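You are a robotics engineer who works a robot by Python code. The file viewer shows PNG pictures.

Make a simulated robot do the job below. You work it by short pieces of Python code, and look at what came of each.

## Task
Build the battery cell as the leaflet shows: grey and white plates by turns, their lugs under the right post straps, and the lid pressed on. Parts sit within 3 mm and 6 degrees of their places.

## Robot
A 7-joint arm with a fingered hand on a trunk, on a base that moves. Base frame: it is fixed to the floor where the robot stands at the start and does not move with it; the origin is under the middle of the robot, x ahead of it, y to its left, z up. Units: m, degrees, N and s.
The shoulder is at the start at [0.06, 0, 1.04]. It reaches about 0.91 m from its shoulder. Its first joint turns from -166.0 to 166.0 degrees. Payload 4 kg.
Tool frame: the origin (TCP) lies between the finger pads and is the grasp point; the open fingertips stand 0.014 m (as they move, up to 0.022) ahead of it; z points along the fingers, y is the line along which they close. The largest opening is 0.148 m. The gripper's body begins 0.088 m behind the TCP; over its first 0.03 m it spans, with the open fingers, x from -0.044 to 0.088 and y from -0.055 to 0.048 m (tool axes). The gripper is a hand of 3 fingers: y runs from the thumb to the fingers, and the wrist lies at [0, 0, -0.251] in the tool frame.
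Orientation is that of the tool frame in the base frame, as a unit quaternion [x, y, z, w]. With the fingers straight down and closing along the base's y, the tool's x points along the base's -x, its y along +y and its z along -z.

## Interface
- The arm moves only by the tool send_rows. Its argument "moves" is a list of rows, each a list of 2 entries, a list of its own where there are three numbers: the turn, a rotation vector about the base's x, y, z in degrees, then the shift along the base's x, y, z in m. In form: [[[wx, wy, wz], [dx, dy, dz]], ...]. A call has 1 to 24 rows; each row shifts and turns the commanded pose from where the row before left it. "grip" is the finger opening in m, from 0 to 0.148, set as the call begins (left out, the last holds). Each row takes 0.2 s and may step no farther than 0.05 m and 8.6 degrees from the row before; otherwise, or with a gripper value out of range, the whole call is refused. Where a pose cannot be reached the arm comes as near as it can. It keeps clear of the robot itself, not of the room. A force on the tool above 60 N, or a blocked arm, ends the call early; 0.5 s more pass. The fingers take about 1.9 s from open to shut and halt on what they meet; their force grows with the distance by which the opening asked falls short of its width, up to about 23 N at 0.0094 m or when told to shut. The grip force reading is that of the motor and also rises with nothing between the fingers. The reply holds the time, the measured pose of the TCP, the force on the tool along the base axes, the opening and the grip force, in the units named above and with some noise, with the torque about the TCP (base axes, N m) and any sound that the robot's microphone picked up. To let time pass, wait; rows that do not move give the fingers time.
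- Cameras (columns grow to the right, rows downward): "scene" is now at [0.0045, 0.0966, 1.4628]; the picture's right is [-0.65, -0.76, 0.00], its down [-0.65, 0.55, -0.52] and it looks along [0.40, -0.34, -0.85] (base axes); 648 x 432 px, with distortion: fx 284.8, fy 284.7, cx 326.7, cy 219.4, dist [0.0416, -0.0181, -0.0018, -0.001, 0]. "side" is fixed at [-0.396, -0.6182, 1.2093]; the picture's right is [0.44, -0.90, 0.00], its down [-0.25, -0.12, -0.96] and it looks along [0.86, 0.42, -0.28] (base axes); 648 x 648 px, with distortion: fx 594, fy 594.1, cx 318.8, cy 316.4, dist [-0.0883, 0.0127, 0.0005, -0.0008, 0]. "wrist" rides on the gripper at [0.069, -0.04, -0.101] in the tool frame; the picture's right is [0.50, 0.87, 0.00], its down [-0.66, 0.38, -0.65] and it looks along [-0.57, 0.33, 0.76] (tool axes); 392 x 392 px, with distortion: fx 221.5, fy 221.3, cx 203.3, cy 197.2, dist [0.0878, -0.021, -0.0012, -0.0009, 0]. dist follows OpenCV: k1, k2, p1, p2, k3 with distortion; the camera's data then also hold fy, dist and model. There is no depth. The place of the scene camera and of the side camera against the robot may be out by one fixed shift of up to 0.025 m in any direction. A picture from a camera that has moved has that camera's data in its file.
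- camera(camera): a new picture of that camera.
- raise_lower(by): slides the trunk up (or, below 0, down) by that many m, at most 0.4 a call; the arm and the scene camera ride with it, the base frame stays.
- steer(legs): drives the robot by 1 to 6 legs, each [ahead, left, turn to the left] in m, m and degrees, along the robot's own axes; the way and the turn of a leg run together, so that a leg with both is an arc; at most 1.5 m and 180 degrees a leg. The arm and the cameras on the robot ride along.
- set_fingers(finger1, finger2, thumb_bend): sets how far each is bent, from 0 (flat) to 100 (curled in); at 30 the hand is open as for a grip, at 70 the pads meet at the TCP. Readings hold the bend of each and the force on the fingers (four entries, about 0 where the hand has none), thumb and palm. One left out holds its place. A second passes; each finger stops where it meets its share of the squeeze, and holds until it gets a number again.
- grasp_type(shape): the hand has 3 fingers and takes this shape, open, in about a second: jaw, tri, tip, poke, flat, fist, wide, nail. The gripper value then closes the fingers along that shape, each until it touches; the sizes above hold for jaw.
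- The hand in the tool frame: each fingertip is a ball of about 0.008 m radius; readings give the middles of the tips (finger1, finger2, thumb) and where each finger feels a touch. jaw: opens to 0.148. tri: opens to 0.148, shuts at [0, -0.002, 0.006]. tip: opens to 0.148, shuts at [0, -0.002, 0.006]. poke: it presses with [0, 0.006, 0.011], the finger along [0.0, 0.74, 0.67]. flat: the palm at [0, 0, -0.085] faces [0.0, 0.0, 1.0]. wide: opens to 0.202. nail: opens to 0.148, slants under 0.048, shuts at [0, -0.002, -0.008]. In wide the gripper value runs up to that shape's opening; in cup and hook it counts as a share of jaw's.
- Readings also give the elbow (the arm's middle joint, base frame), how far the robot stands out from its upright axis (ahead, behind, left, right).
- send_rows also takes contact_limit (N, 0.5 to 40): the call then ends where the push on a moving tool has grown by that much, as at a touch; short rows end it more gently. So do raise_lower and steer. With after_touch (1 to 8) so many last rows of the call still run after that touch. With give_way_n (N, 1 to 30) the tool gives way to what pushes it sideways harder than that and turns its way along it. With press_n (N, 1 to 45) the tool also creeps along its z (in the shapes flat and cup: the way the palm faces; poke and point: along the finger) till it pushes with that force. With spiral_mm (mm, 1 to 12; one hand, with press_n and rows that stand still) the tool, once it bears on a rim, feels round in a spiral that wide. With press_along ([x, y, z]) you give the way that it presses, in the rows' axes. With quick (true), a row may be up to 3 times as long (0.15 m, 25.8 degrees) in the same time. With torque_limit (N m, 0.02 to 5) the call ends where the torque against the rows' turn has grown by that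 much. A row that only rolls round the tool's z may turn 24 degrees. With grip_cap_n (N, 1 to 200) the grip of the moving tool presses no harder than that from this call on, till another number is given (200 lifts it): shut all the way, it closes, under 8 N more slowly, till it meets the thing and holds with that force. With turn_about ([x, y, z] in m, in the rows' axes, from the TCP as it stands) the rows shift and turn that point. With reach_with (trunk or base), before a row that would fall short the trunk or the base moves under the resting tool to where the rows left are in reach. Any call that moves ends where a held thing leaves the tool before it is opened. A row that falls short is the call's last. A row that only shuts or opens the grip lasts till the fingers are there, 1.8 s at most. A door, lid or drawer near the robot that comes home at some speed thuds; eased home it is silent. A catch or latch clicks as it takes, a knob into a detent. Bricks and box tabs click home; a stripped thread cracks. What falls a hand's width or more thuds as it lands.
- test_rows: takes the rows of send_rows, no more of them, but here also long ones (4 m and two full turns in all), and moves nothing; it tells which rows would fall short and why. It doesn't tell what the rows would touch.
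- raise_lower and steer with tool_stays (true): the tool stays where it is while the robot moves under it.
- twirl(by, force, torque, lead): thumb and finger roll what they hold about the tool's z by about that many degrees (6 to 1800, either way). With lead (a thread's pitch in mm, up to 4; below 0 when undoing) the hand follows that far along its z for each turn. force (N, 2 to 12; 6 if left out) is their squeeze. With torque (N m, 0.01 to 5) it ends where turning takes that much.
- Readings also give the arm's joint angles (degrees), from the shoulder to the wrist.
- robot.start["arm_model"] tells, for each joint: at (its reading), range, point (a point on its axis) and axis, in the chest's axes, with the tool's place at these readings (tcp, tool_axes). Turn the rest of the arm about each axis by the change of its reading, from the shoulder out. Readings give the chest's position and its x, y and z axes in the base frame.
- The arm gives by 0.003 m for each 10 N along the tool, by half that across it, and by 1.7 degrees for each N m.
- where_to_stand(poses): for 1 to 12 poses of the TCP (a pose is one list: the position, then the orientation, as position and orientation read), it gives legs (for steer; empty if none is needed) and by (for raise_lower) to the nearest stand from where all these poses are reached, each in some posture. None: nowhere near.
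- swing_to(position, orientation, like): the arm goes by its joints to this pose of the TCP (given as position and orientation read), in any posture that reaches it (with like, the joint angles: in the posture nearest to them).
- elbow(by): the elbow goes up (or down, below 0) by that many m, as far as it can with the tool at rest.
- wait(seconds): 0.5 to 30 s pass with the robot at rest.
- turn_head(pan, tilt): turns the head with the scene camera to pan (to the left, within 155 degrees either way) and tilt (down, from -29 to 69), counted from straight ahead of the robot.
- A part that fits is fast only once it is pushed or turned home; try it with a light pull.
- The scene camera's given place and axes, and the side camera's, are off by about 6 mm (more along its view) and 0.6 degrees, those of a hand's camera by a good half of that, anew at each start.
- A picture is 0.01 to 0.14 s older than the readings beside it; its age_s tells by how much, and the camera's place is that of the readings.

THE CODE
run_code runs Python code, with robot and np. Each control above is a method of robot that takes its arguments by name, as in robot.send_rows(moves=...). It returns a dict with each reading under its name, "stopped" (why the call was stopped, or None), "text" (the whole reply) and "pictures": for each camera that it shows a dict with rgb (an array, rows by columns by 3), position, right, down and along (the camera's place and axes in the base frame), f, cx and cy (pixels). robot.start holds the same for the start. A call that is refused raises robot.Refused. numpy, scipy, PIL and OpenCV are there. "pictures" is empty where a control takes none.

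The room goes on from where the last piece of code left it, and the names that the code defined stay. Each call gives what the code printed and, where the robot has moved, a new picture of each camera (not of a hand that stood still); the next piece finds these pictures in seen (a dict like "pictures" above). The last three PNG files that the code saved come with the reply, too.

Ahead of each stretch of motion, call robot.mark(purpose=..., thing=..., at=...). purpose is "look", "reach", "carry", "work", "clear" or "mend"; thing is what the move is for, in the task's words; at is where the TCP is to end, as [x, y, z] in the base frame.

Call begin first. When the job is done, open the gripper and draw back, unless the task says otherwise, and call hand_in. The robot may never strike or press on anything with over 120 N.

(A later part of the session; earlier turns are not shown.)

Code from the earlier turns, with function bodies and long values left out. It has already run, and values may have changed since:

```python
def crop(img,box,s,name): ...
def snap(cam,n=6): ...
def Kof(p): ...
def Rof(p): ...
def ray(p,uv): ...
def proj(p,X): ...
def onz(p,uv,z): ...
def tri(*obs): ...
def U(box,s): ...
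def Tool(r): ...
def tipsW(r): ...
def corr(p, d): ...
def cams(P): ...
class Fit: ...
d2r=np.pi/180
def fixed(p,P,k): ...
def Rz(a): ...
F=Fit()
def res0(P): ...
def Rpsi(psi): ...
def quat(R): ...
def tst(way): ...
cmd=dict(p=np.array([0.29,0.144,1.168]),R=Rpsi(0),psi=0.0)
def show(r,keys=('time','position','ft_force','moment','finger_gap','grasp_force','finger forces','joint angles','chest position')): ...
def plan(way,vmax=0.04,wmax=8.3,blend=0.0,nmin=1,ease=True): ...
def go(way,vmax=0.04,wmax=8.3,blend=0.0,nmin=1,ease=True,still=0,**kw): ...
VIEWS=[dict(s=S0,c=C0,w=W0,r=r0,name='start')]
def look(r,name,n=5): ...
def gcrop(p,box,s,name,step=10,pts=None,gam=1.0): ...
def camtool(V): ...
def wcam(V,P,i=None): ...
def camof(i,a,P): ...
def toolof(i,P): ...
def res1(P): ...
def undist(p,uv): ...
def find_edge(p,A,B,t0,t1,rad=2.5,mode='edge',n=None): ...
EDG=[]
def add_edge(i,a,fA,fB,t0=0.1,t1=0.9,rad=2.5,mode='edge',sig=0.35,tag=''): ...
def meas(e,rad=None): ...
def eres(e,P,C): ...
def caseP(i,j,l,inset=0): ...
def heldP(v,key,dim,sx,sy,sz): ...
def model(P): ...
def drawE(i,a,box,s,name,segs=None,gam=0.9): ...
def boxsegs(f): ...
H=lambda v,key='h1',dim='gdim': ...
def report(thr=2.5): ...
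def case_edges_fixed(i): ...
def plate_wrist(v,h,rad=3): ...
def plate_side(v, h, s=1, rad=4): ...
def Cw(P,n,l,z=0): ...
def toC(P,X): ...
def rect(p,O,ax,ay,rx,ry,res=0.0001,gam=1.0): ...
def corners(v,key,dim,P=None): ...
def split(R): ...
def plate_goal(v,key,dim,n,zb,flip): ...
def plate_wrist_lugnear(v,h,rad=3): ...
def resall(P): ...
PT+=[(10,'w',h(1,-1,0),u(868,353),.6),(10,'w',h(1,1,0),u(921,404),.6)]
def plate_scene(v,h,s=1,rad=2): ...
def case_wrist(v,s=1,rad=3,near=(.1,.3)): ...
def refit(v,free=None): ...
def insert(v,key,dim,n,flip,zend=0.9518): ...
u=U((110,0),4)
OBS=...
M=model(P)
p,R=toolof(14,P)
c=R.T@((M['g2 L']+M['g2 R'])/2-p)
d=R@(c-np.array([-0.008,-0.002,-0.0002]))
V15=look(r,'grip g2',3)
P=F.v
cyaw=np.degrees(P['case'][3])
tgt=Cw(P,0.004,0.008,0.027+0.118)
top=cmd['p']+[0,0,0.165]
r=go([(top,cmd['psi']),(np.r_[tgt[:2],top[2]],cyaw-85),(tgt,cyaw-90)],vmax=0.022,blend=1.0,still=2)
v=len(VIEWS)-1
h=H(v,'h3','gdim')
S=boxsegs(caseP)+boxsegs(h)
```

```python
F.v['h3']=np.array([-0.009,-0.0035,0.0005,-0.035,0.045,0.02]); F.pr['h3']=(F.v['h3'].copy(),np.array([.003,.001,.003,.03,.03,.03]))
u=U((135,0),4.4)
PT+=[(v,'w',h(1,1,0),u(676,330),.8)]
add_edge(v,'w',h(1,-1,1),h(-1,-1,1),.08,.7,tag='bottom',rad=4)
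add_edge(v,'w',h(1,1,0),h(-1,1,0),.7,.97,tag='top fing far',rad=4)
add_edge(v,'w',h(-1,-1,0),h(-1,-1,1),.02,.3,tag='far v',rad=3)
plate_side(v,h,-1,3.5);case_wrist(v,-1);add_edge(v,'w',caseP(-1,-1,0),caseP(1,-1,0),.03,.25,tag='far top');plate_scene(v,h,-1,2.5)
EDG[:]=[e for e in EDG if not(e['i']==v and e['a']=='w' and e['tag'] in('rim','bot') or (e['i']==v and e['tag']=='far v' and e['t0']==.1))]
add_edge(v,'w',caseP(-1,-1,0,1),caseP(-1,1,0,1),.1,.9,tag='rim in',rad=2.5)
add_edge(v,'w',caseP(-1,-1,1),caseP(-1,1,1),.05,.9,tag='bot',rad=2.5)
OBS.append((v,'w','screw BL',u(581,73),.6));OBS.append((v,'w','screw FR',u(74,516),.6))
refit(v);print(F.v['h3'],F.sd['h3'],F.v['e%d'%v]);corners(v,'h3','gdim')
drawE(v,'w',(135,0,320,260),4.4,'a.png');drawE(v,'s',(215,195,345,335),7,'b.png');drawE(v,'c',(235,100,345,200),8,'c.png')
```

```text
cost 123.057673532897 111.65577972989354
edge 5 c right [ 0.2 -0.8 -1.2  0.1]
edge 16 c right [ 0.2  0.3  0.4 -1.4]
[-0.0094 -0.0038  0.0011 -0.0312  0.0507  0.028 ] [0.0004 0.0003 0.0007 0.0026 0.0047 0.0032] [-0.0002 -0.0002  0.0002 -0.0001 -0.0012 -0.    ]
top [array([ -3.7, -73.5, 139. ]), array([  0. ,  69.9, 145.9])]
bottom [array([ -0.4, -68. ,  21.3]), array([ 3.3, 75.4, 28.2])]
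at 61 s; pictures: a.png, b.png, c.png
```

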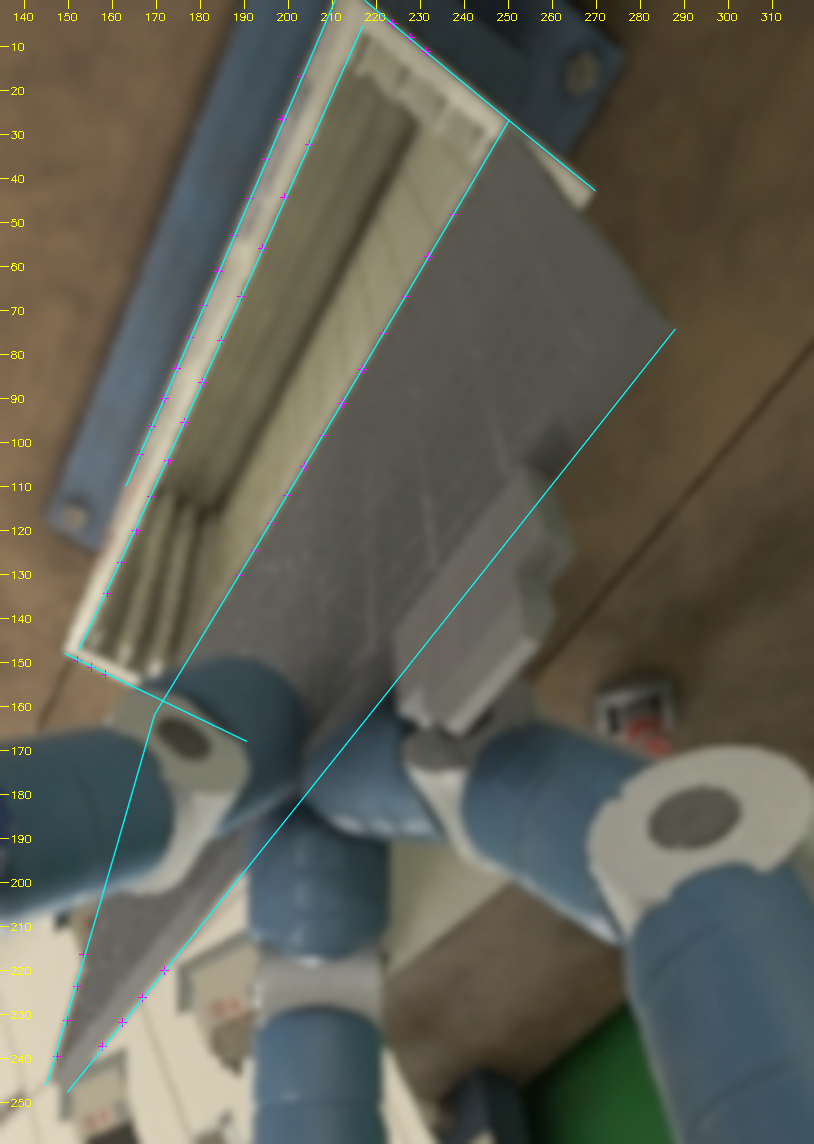

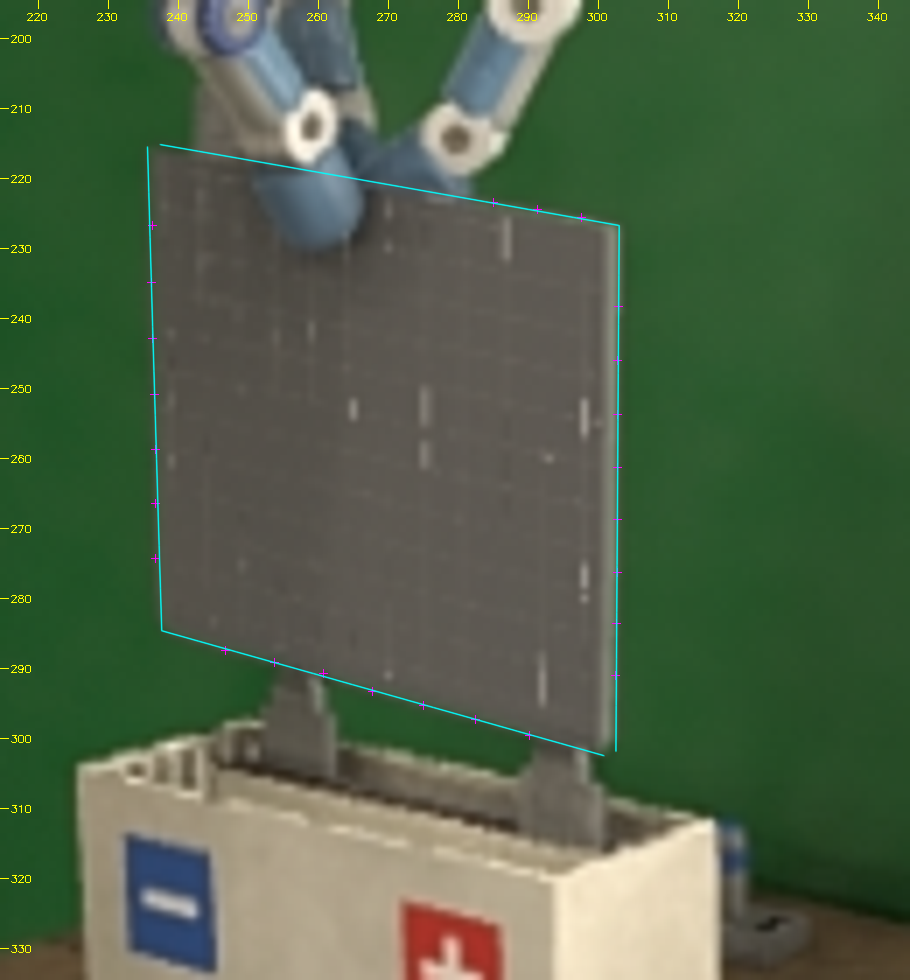

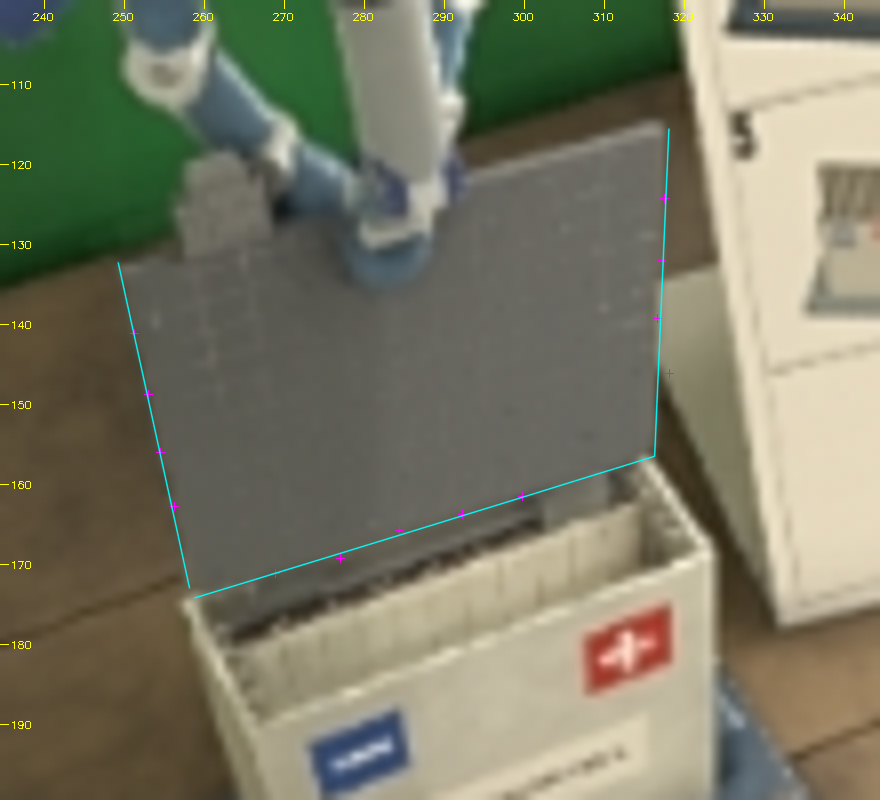

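```python
g=plate_goal(16,'h3','gdim',0.0,0.003,-1); print(g)
r=go([g],nmin=4,still=2)
V17=look(r,'aligned 3'); v=len(VIEWS)-1; F.add('e%d'%v,np.zeros(6),[.0008]*3+[.1*d2r]*3)
F.add('h3b',F.v['h3'],[.0007,.0005,.0007,.01,.01,.01]); h=H(v,'h3b','gdim')
def front_view_edges(v,h,rad=2.5,scene=True):
    add_edge(v,'w',h(1,-1,1),h(-1,-1,1),.08,.7,tag='bottom',rad=rad)
    add_edge(v,'w',h(1,1,0),h(-1,1,0),.7,.97,tag='top fing far',rad=rad)
    add_edge(v,'w',h(-1,-1,0),h(-1,-1,1),.02,.3,tag='far v',rad=rad)
    plate_side(v,h,-1,rad)
    add_edge(v,'w',caseP(-1,-1,0),caseP(1,-1,0),.03,.2,tag='far top',rad=rad);add_edge(v,'w',caseP(-1,1,0),caseP(1,1,0),.1,.4,tag='near top',rad=rad)
    add_edge(v,'w',caseP(-1,-1,0,1),caseP(-1,1,0,1),.1,.9,tag='rim in',rad=2)
    if scene: 
        add_edge(v,'c',h(1,1,0),h(1,1,1),.1,.8,tag='left',rad=2);add_edge(v,'c',h(-1,-1,0),h(-1,-1,1),.05,.55,tag='right',rad=2)
front_view_edges(v,h)
refit(v);print(F.v['h3b'],F.v['h3'],F.v['e%d'%v]);corners(v,'h3b','gdim')
drawE(v,'w',(135,0,320,260),4.4,'a.png');drawE(v,'s',(215,205,345,335),7,'b.png')
```

```text
(array([ 0.4124, -0.1091,  1.0593]), np.float64(-100.61809495332811), array([-2.3615,  2.0602, -0.    ]))
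stopped: None | {'time': 62.7, 'position': [0.4112, -0.108, 1.0568], 'ft_force': [0.0, 0.0, -3.2], 'moment': [0.04, -0.02, 0.0], 'finger_gap': 0.0057, 'grasp_force': 23.1, 'finger forces': [0.1, 0.0, 0.1, 0.0, 20.4, 0.0], 'joint angles': [85.9, 12.0, 79.5, 104.9, -14.8, 75.2, 8.0], 'chest position': [0.0013, 0.001, 1.0399]} dR [0.05 0.19 0.22] cmd [ 0.4124 -0.1091  1.0593] -100.61809495332811
touch [None, None, [0.0006, -0.005, 0.005]]
cost 147.53002323105665 120.70871160023411
edge 5 c right [ 0.1 -0.8 -1.2  0.1]
edge 16 c right [ 0.1  0.2  0.3 -1.4]
edge 17 s bottom []
[-0.0089 -0.004   0.0008 -0.0328  0.0585  0.026 ] [-0.0095 -0.0036  0.0015 -0.0304  0.0504  0.028 ] [-0.0002 -0.0003  0.0003  0.0003  0.0005 -0.0003]
top [array([  0.6, -70.6, 119.9]), array([  0.2,  72.9, 121.5])]
bottom [array([  0.8, -69.3,   2.1]), array([ 0.3, 74.3,  3.8])]
at 63 s; pictures: scene, wrist, side, a.png, b.png
```

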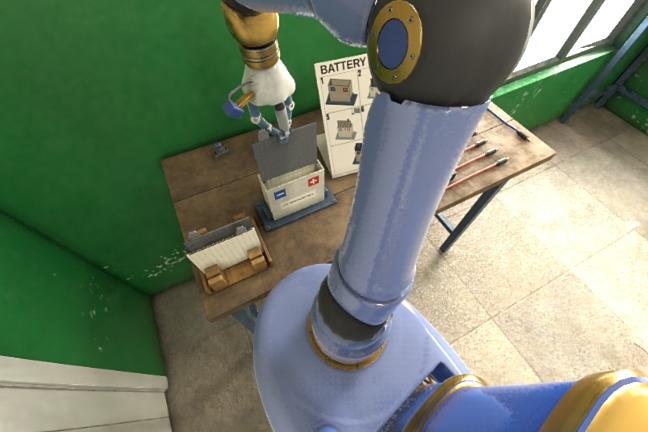

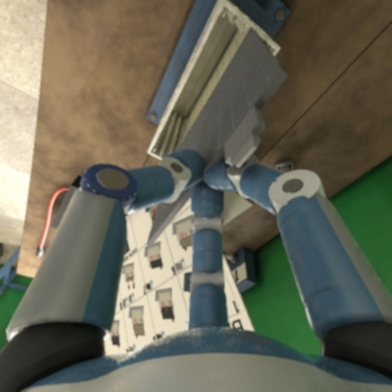

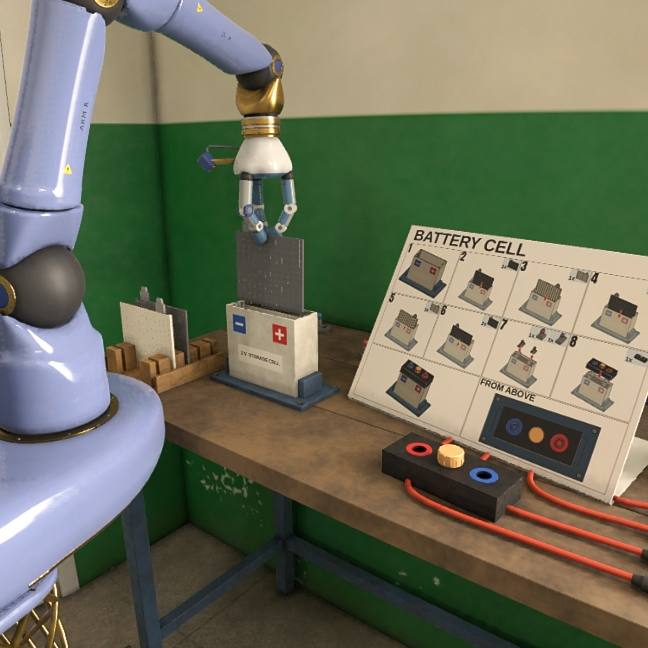

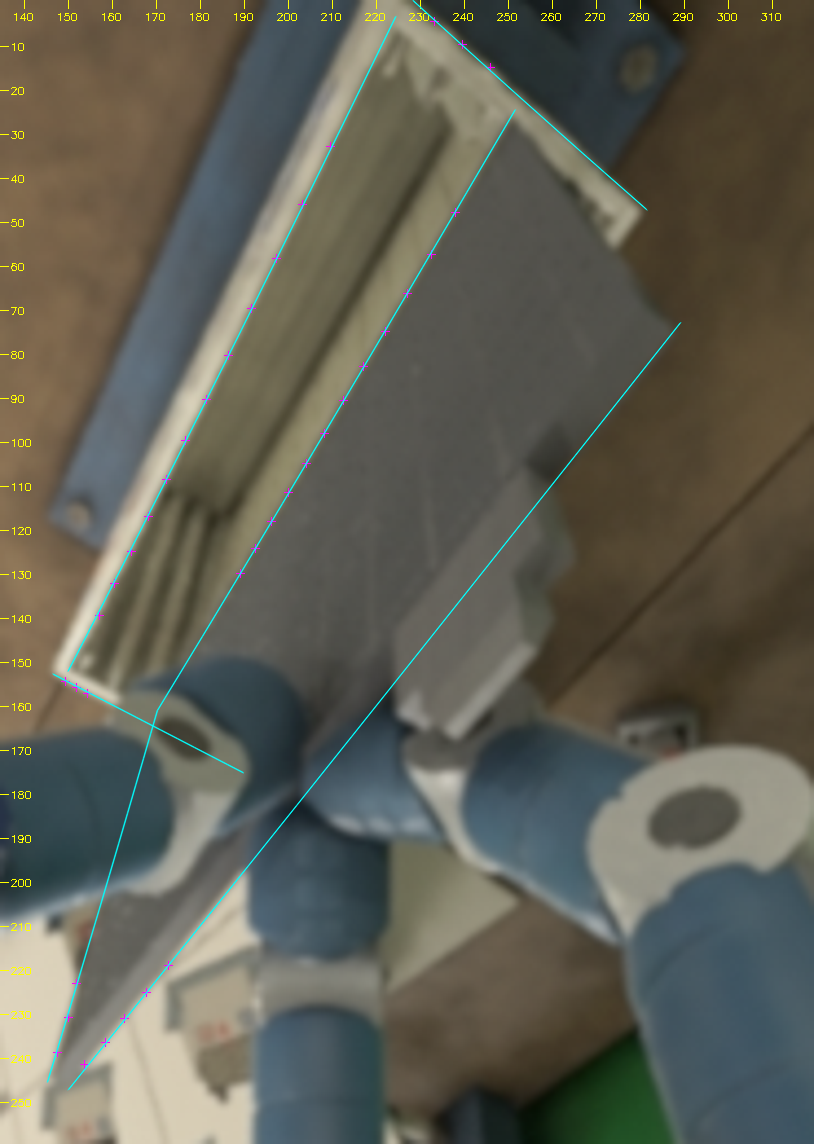

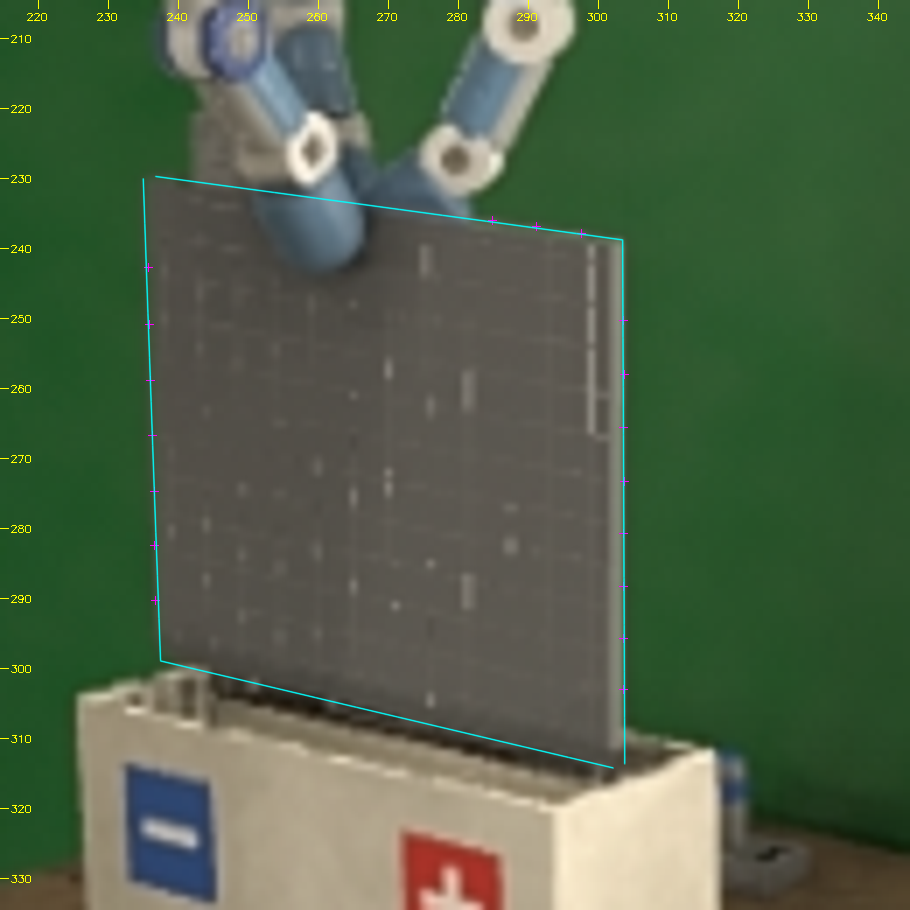

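```python
EDG[:]=[e for e in EDG if e['i']!=17 and not(e['i']in(5,16) and e['a']=='c' and e['tag']=='right')]
del F.v['h3b'],F.pr['h3b']; h=H(17,'h3','gdim')
front_view_edges(17,h)
EDG[:]=[e for e in EDG if not(e['i']==17 and e['a']=='s' and e['tag']=='bottom')]
u=U((135,0),4.4)
OBS.append((17,'w','screw BL',u(638,66),.6));OBS.append((17,'w','screw FR',u(79,514),.6))
refit(17);print(F.v['h3'],F.v['e17']);corners(17,'h3','gdim')
```

```text
cost 121.99847066340485 116.58908400144227
[-0.0093 -0.004   0.0008 -0.0324  0.0552  0.026 ] [-0.0003 -0.0002  0.0005 -0.0001 -0.0004  0.0001]
top [array([  0.5, -70.8, 120.1]), array([  0. ,  72.5, 121.3])]
bottom [array([  0.7, -69.9,   2.2]), array([ 0.2, 73.4,  3.4])]
at 63 s; pictures: none, as the robot has not moved
```

```python
r=insert(17,'h3','gdim',0.0,-1,zend=0.9535)
V18=look(r,'in 3',3)
gcrop(V18['w'],(110,0,392,280),4,'a.png',gam=0.9);gcrop(V18['s'],(215,245,335,345),8,'b.png')
```

```text
(array([ 0.412 , -0.1098,  1.0584]), np.float64(-100.81482538497644), array([-2.7754,  2.2819, -0.    ]))
stopped: None | {'time': 67.9, 'position': [0.4099, -0.108, 0.9518], 'ft_force': [1.1, -1.1, -3.5], 'moment': [-0.03, 0.01, -0.01], 'finger_gap': 0.0057, 'grasp_force': 23.2, 'finger forces': [0.0, 0.1, 0.1, 0.1, 20.2, 0.0], 'joint angles': [73.3, 21.0, 68.4, 117.0, -26.0, 60.0, 19.2], 'chest position': [0.0013, 0.001, 1.0395]} dR [0.16 0.16 0.01] cmd [ 0.412  -0.1098  0.9535] -100.81482538497644
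touch [None, None, [-0.0006, -0.0045, 0.0047]]
[0.08, -0.1, -2.78]
at 68 s; pictures: scene, wrist, side, a.png, b.png
```

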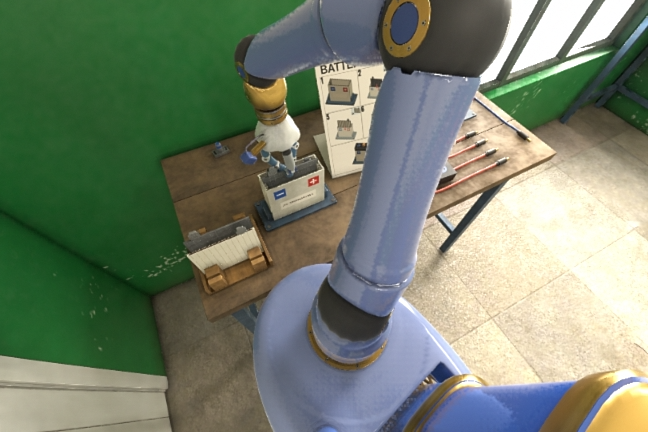

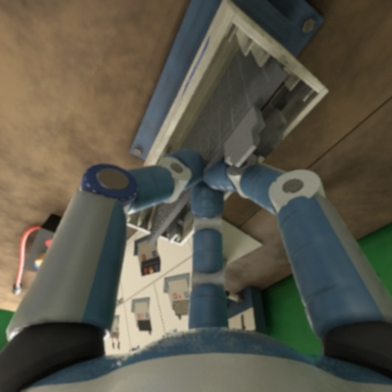

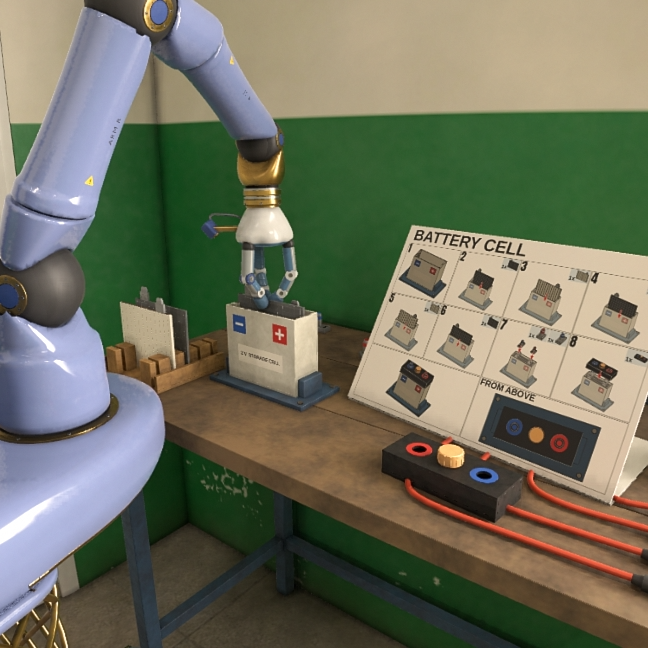

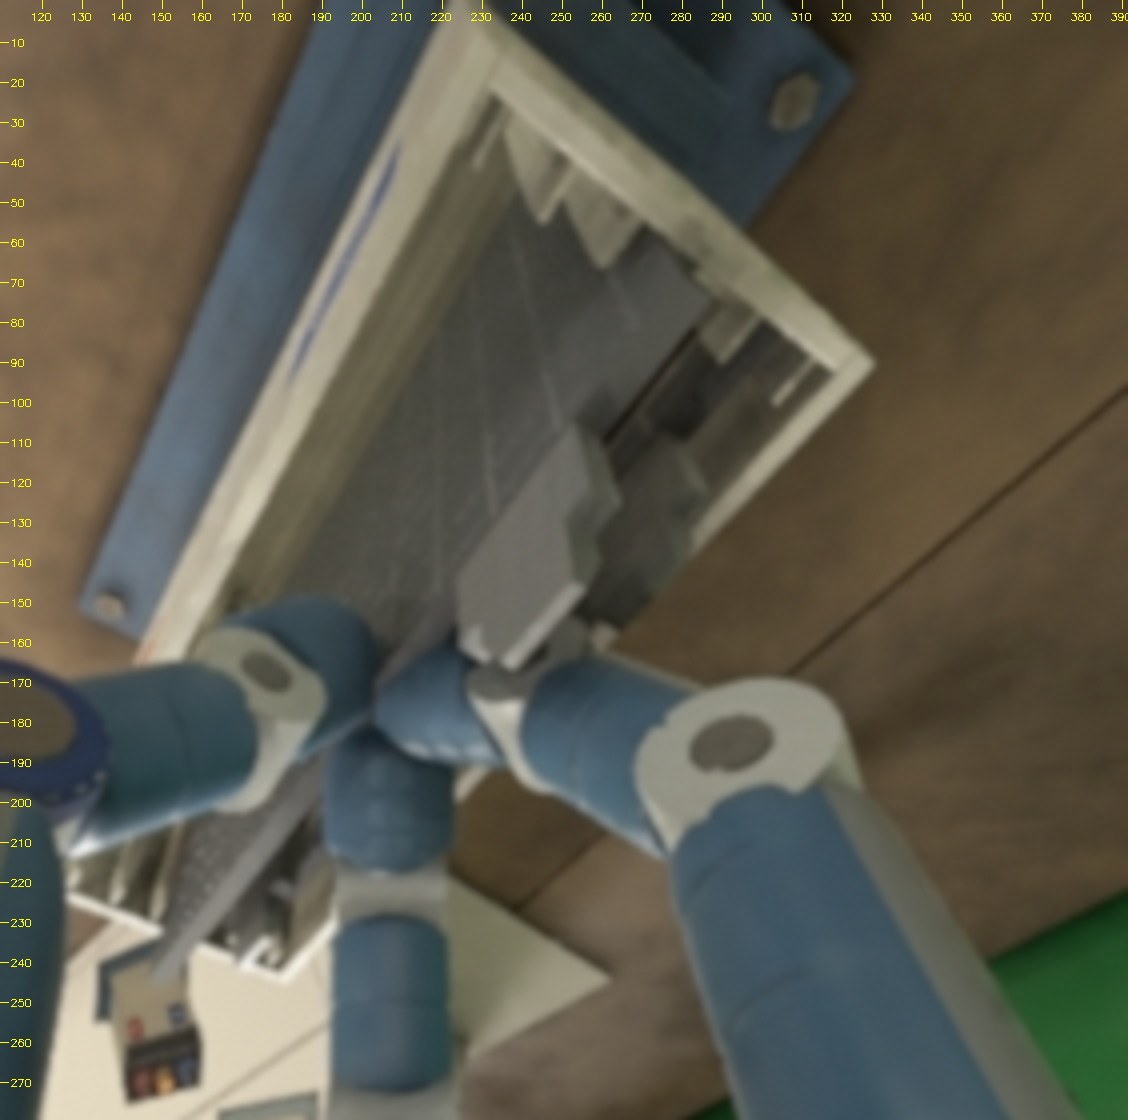

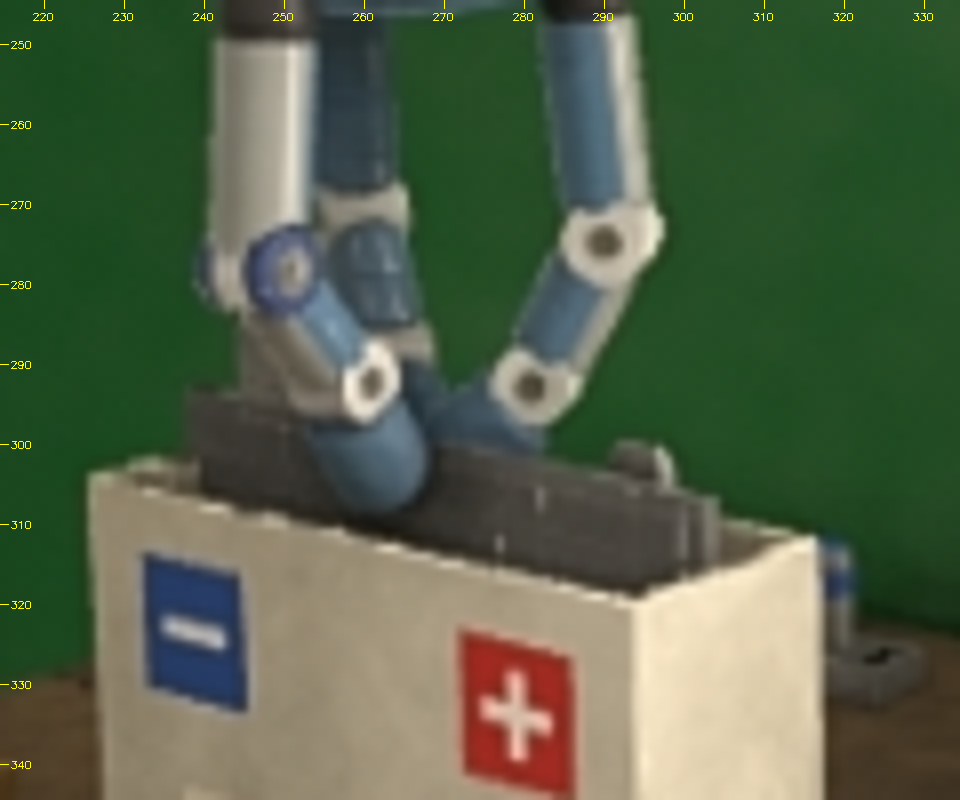

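```python
robot.mark(purpose='clear',thing='grey plate 2',at=(cmd['p']+[0,0,.04]).tolist())
r=robot.send_rows(moves=[[[0,0,0],[0,0,0]]],grip=0.015); show(r)
V19=look(r,'released 3',3)
assert r['ft_force'][2]>-1.8, 'still held?'
P=F.v; M=model(P); rn=Rz(P['rack'][3])[:,0]; rl=Rz(P['rack'][3])[:,1]
c=(M['w2 L']+M['w2 R'])/2+rn*0.0035-rl*0.0035
psi=np.degrees(P['rack'][3])-90
robot.mark(purpose='reach',thing='white plate 2',at=c.tolist())
r=go([(cmd['p']+[0,0,.05],cmd['psi'],cmd['tilt']*.5),(c+[0,0,.075],psi),(c+[0,0,.035],psi)],vmax=0.028,blend=1.0,still=1,grip=0.022)
V20=look(r,'hover w2')
for i in (18,19,20): F.add('e%d'%i,np.zeros(6),[.0008]*3+[.1*d2r]*3)
mp=np.array([M[k] for k in M])
gcrop(V19['w'],(110,0,392,280),3,'a.png',gam=0.9)
gcrop(V20['w'],(110,0,392,280),4,'b.png',gam=0.9,pts=proj(camof(20,'w',F.v),mp))
```

```text
stopped: None | {'time': 69.4, 'position': [0.4091, -0.1103, 0.9521], 'ft_force': [-1.6, -4.1, 1.3], 'moment': [0.08, -0.04, -0.05], 'finger_gap': 0.0149, 'grasp_force': 0.0, 'finger forces': [4.3, 0.0, 0.0, 0.0, 0.0, 0.0], 'joint angles': [73.6, 20.9, 68.4, 117.1, -25.9, 59.9, 19.0], 'chest position': [0.0009, 0.0006, 1.0395]} dR [ 0.07  0.09 -0.15] cmd [ 0.412  -0.1098  0.9535] -100.81482538497644
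touch [[0.0318, 0.0162, -0.0051], None, None]
stopped: None | {'time': 72.4, 'position': [0.3509, 0.0979, 0.9581], 'ft_force': [0.1, 0.5, 0.0], 'moment': [0.01, -0.01, 0.01], 'finger_gap': 0.0233, 'grasp_force': 0.2, 'finger forces': [0.1, 0.1, 0.1, 0.0, 0.0, 0.0], 'joint angles': [94.4, 3.7, 114.9, 128.9, -4.1, 52.8, 34.8], 'chest position': [-0.0003, 0.0007, 1.0388]} dR [0.02 0.16 0.16] cmd [0.3531 0.0994 0.9597] -101.92786494785227
at 72 s; pictures: scene, wrist, side, a.png, b.png
```

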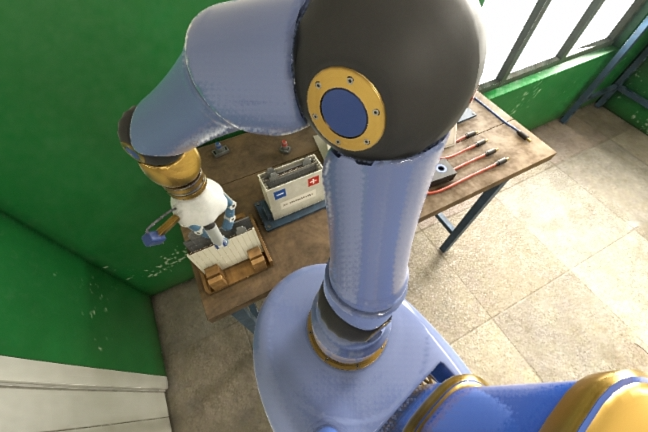

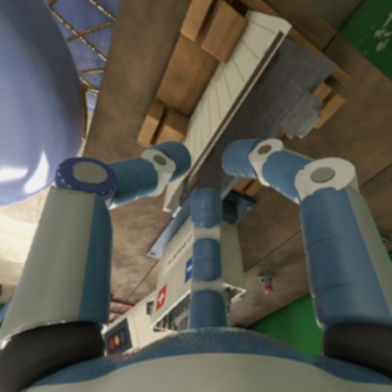

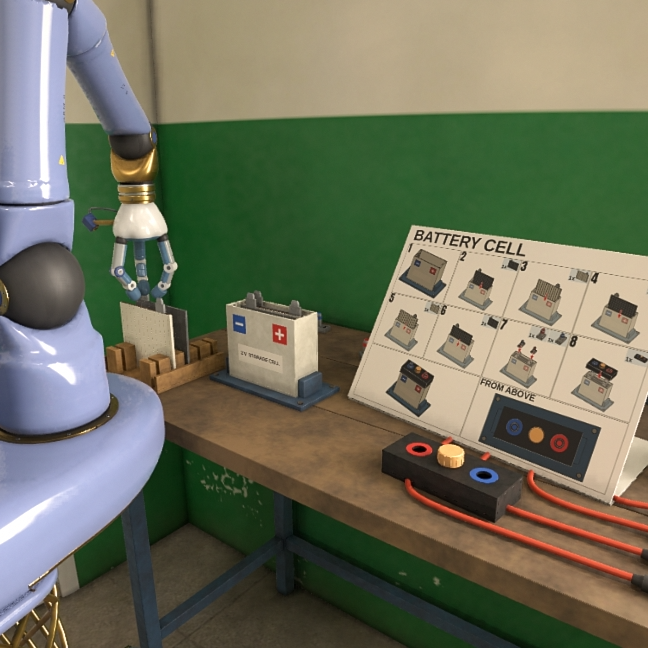

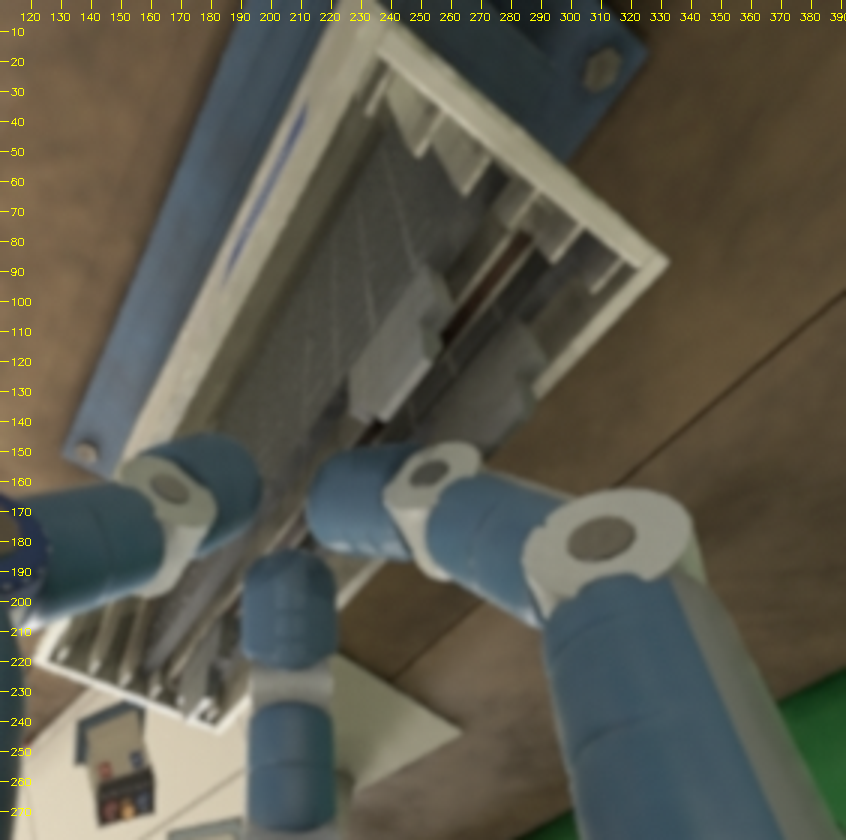

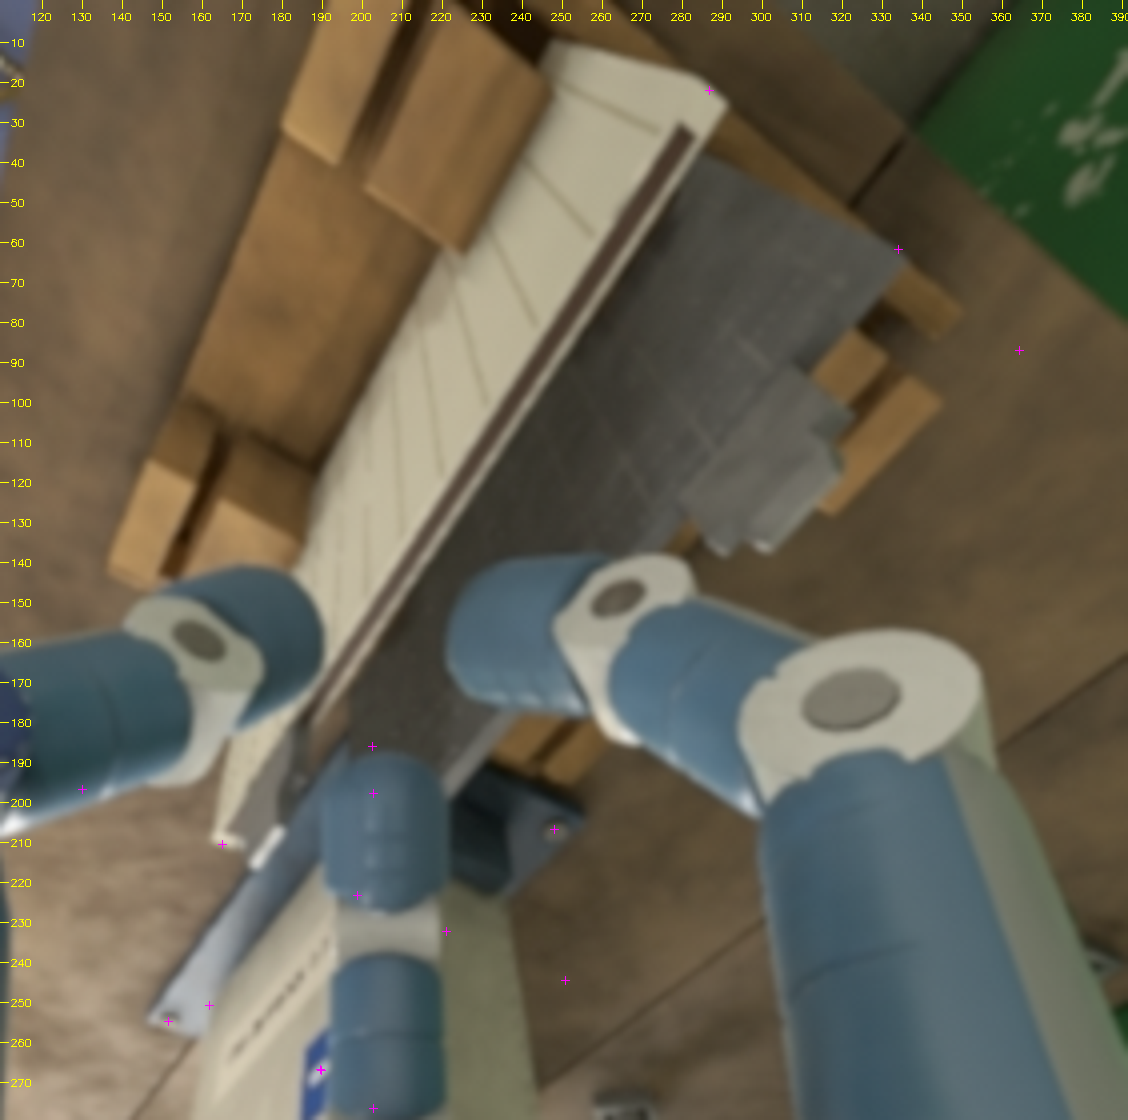

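```python
u=U((110,0),4)
OBS+=[(20,'w','w2 L',u(713,89),.6),(20,'w','w2 R',u(224,843),.8),(20,'w','screw FR',u(170,1018),.6),(20,'w','screw BL',u(555,830),.7)]
F.solve(resall);report()
P=F.v;M=model(P);p,R=toolof(20,P)
for k in ['w2','g1']: print(k,R.T@(M[k+' L']-p),R.T@(M[k+' R']-p))
c=R.T@((M['w2 L']+M['w2 R'])/2-p)
d=R@(c-np.array([0.0045,-0.0038,-0.0008])); print(d)
tgt=cmd['p']+d
r=go([(cmd['p']+d*[1,1,.4],cmd['psi']),(tgt,cmd['psi'])],vmax=0.012,contact_limit=4)
if not r['stopped']:
    r=robot.send_rows(moves=[[[0,0,0],[0,0,0]]]*2,grip=0.0); show(r)
V21=look(r,'grip w2',3)
gcrop(V21['w'],(110,0,392,280),4,'a.png',gam=0.9)
```

```text
w2 [ 0.0767 -0.001   0.0334] [-0.0653 -0.0014  0.0336]
g1 [0.0768 0.0316 0.0333] [-0.0652  0.0312  0.0335]
[ 0.0027  0.0006 -0.0343]
stopped: None | {'time': 74.2, 'position': [0.353, 0.0998, 0.924], 'ft_force': [0.5, -0.6, -0.4], 'moment': [0.01, -0.01, 0.0], 'finger_gap': 0.0233, 'grasp_force': 0.0, 'finger forces': [0.2, 0.1, 0.0, 0.0, 0.0, 0.0], 'joint angles': [99.2, -6.1, 115.5, 131.5, 7.7, 46.2, 22.8], 'chest position': [-0.0003, 0.0008, 1.0386]} dR [0.02 0.16 0.16] cmd [0.3558 0.1    0.9254] -101.92786494785227
stopped: None | {'time': 76.3, 'position': [0.3528, 0.1001, 0.9242], 'ft_force': [0.6, -0.6, -1.1], 'moment': [-0.02, 0.0, 0.02], 'finger_gap': 0.0053, 'grasp_force': 22.8, 'finger forces': [0.0, 0.1, 0.1, 0.0, 21.0, 0.0], 'joint angles': [99.1, -6.0, 115.4, 131.5, 7.5, 46.3, 22.9], 'chest position': [-0.0002, 0.0009, 1.0386]} dR [0.02 0.16 0.16] cmd [0.3558 0.1    0.9254] -101.92786494785227
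touch [None, None, [0.0, -0.0063, 0.0055]]
at 76 s; pictures: scene, wrist, side, a.png
```

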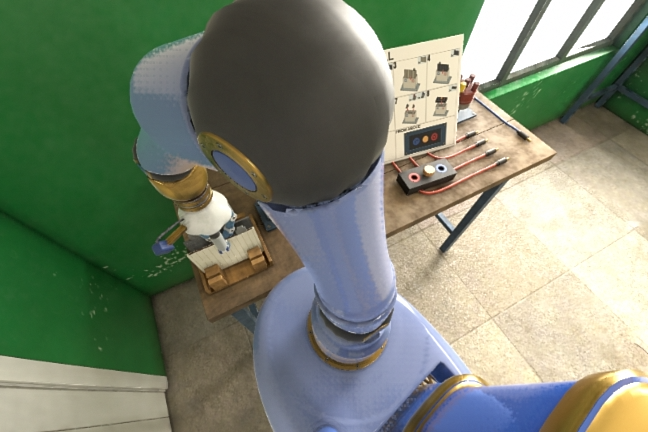

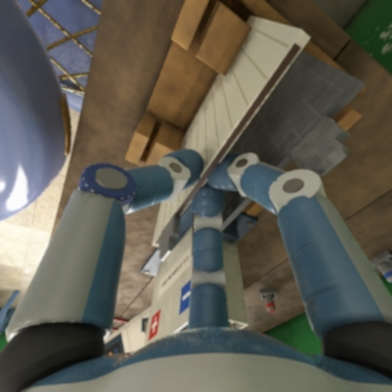

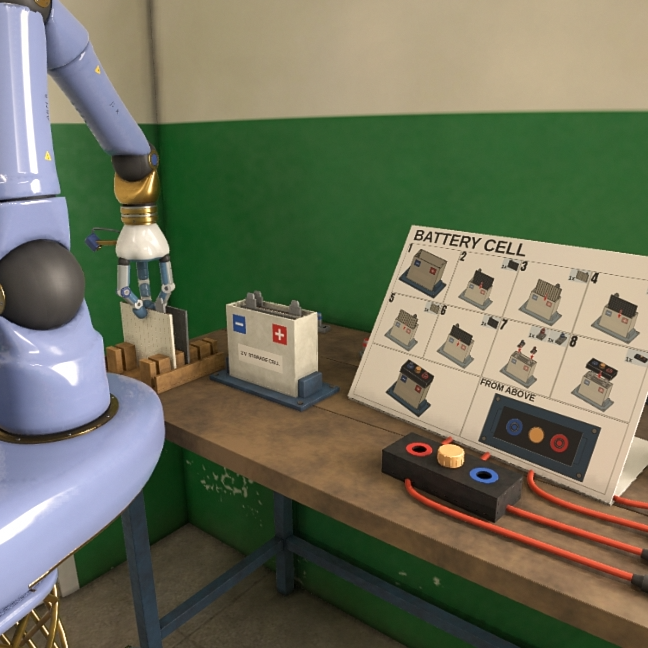

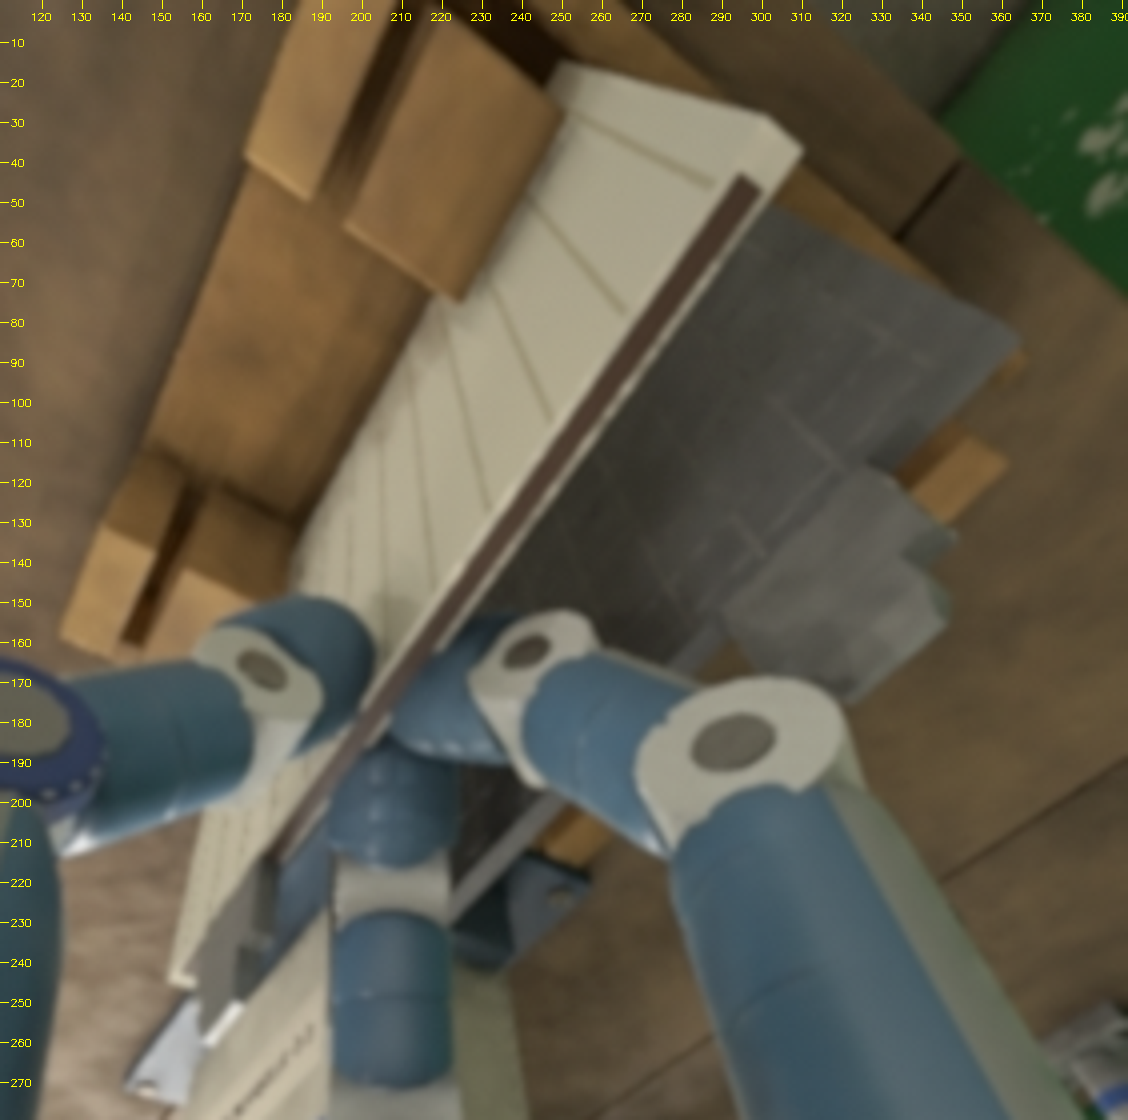

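```python
P=F.v; cyaw=np.degrees(P['case'][3])
tgt=Cw(P,-0.009+0.0035,-0.0045,0.026+0.118)
robot.mark(purpose='carry',thing='white plate 2',at=Cw(P,-0.0055,-0.0045,0.017).tolist())
top=cmd['p']+[0,0,0.165]
r=go([(top,cmd['psi']),(np.r_[tgt[:2],top[2]],cyaw-90),(tgt,cyaw-90)],vmax=0.025,blend=1.0,still=2)
V22=look(r,'hover slot4'); v=len(VIEWS)-1
for i in (21,22): F.add('e%d'%i,np.zeros(6),[.0008]*3+[.1*d2r]*3)
F.add('h4',[0.005,-0.0035,-0.0005,-0.025,-0.015,0],[.003,.001,.003,.03,.03,.03]); h=H(v,'h4','wdim')
S=boxsegs(caseP)+boxsegs(h)
drawE(v,'w',(135,0,320,260),4.4,'a.png',S);drawE(v,'s',(215,195,345,335),7,'b.png',S)
```

```text
stopped: None | {'time': 80.4, 'position': [0.3972, -0.1208, 1.0788], 'ft_force': [0.9, -0.2, -2.7], 'moment': [0.02, 0.0, 0.02], 'finger_gap': 0.0053, 'grasp_force': 23.1, 'finger forces': [0.0, 0.0, 0.0, 0.0, 21.2, 0.1], 'joint angles': [98.6, 26.8, 101.1, 104.7, -26.4, 81.9, 20.0], 'chest position': [0.0003, -0.001, 1.041]} dR [ 0.09  0.07 -0.09] cmd [ 0.3986 -0.1206  1.0804] -102.09132769643897
touch [None, None, [0.0008, -0.0063, 0.0051]]
at 80 s; pictures: scene, wrist, side, a.png, b.png
```

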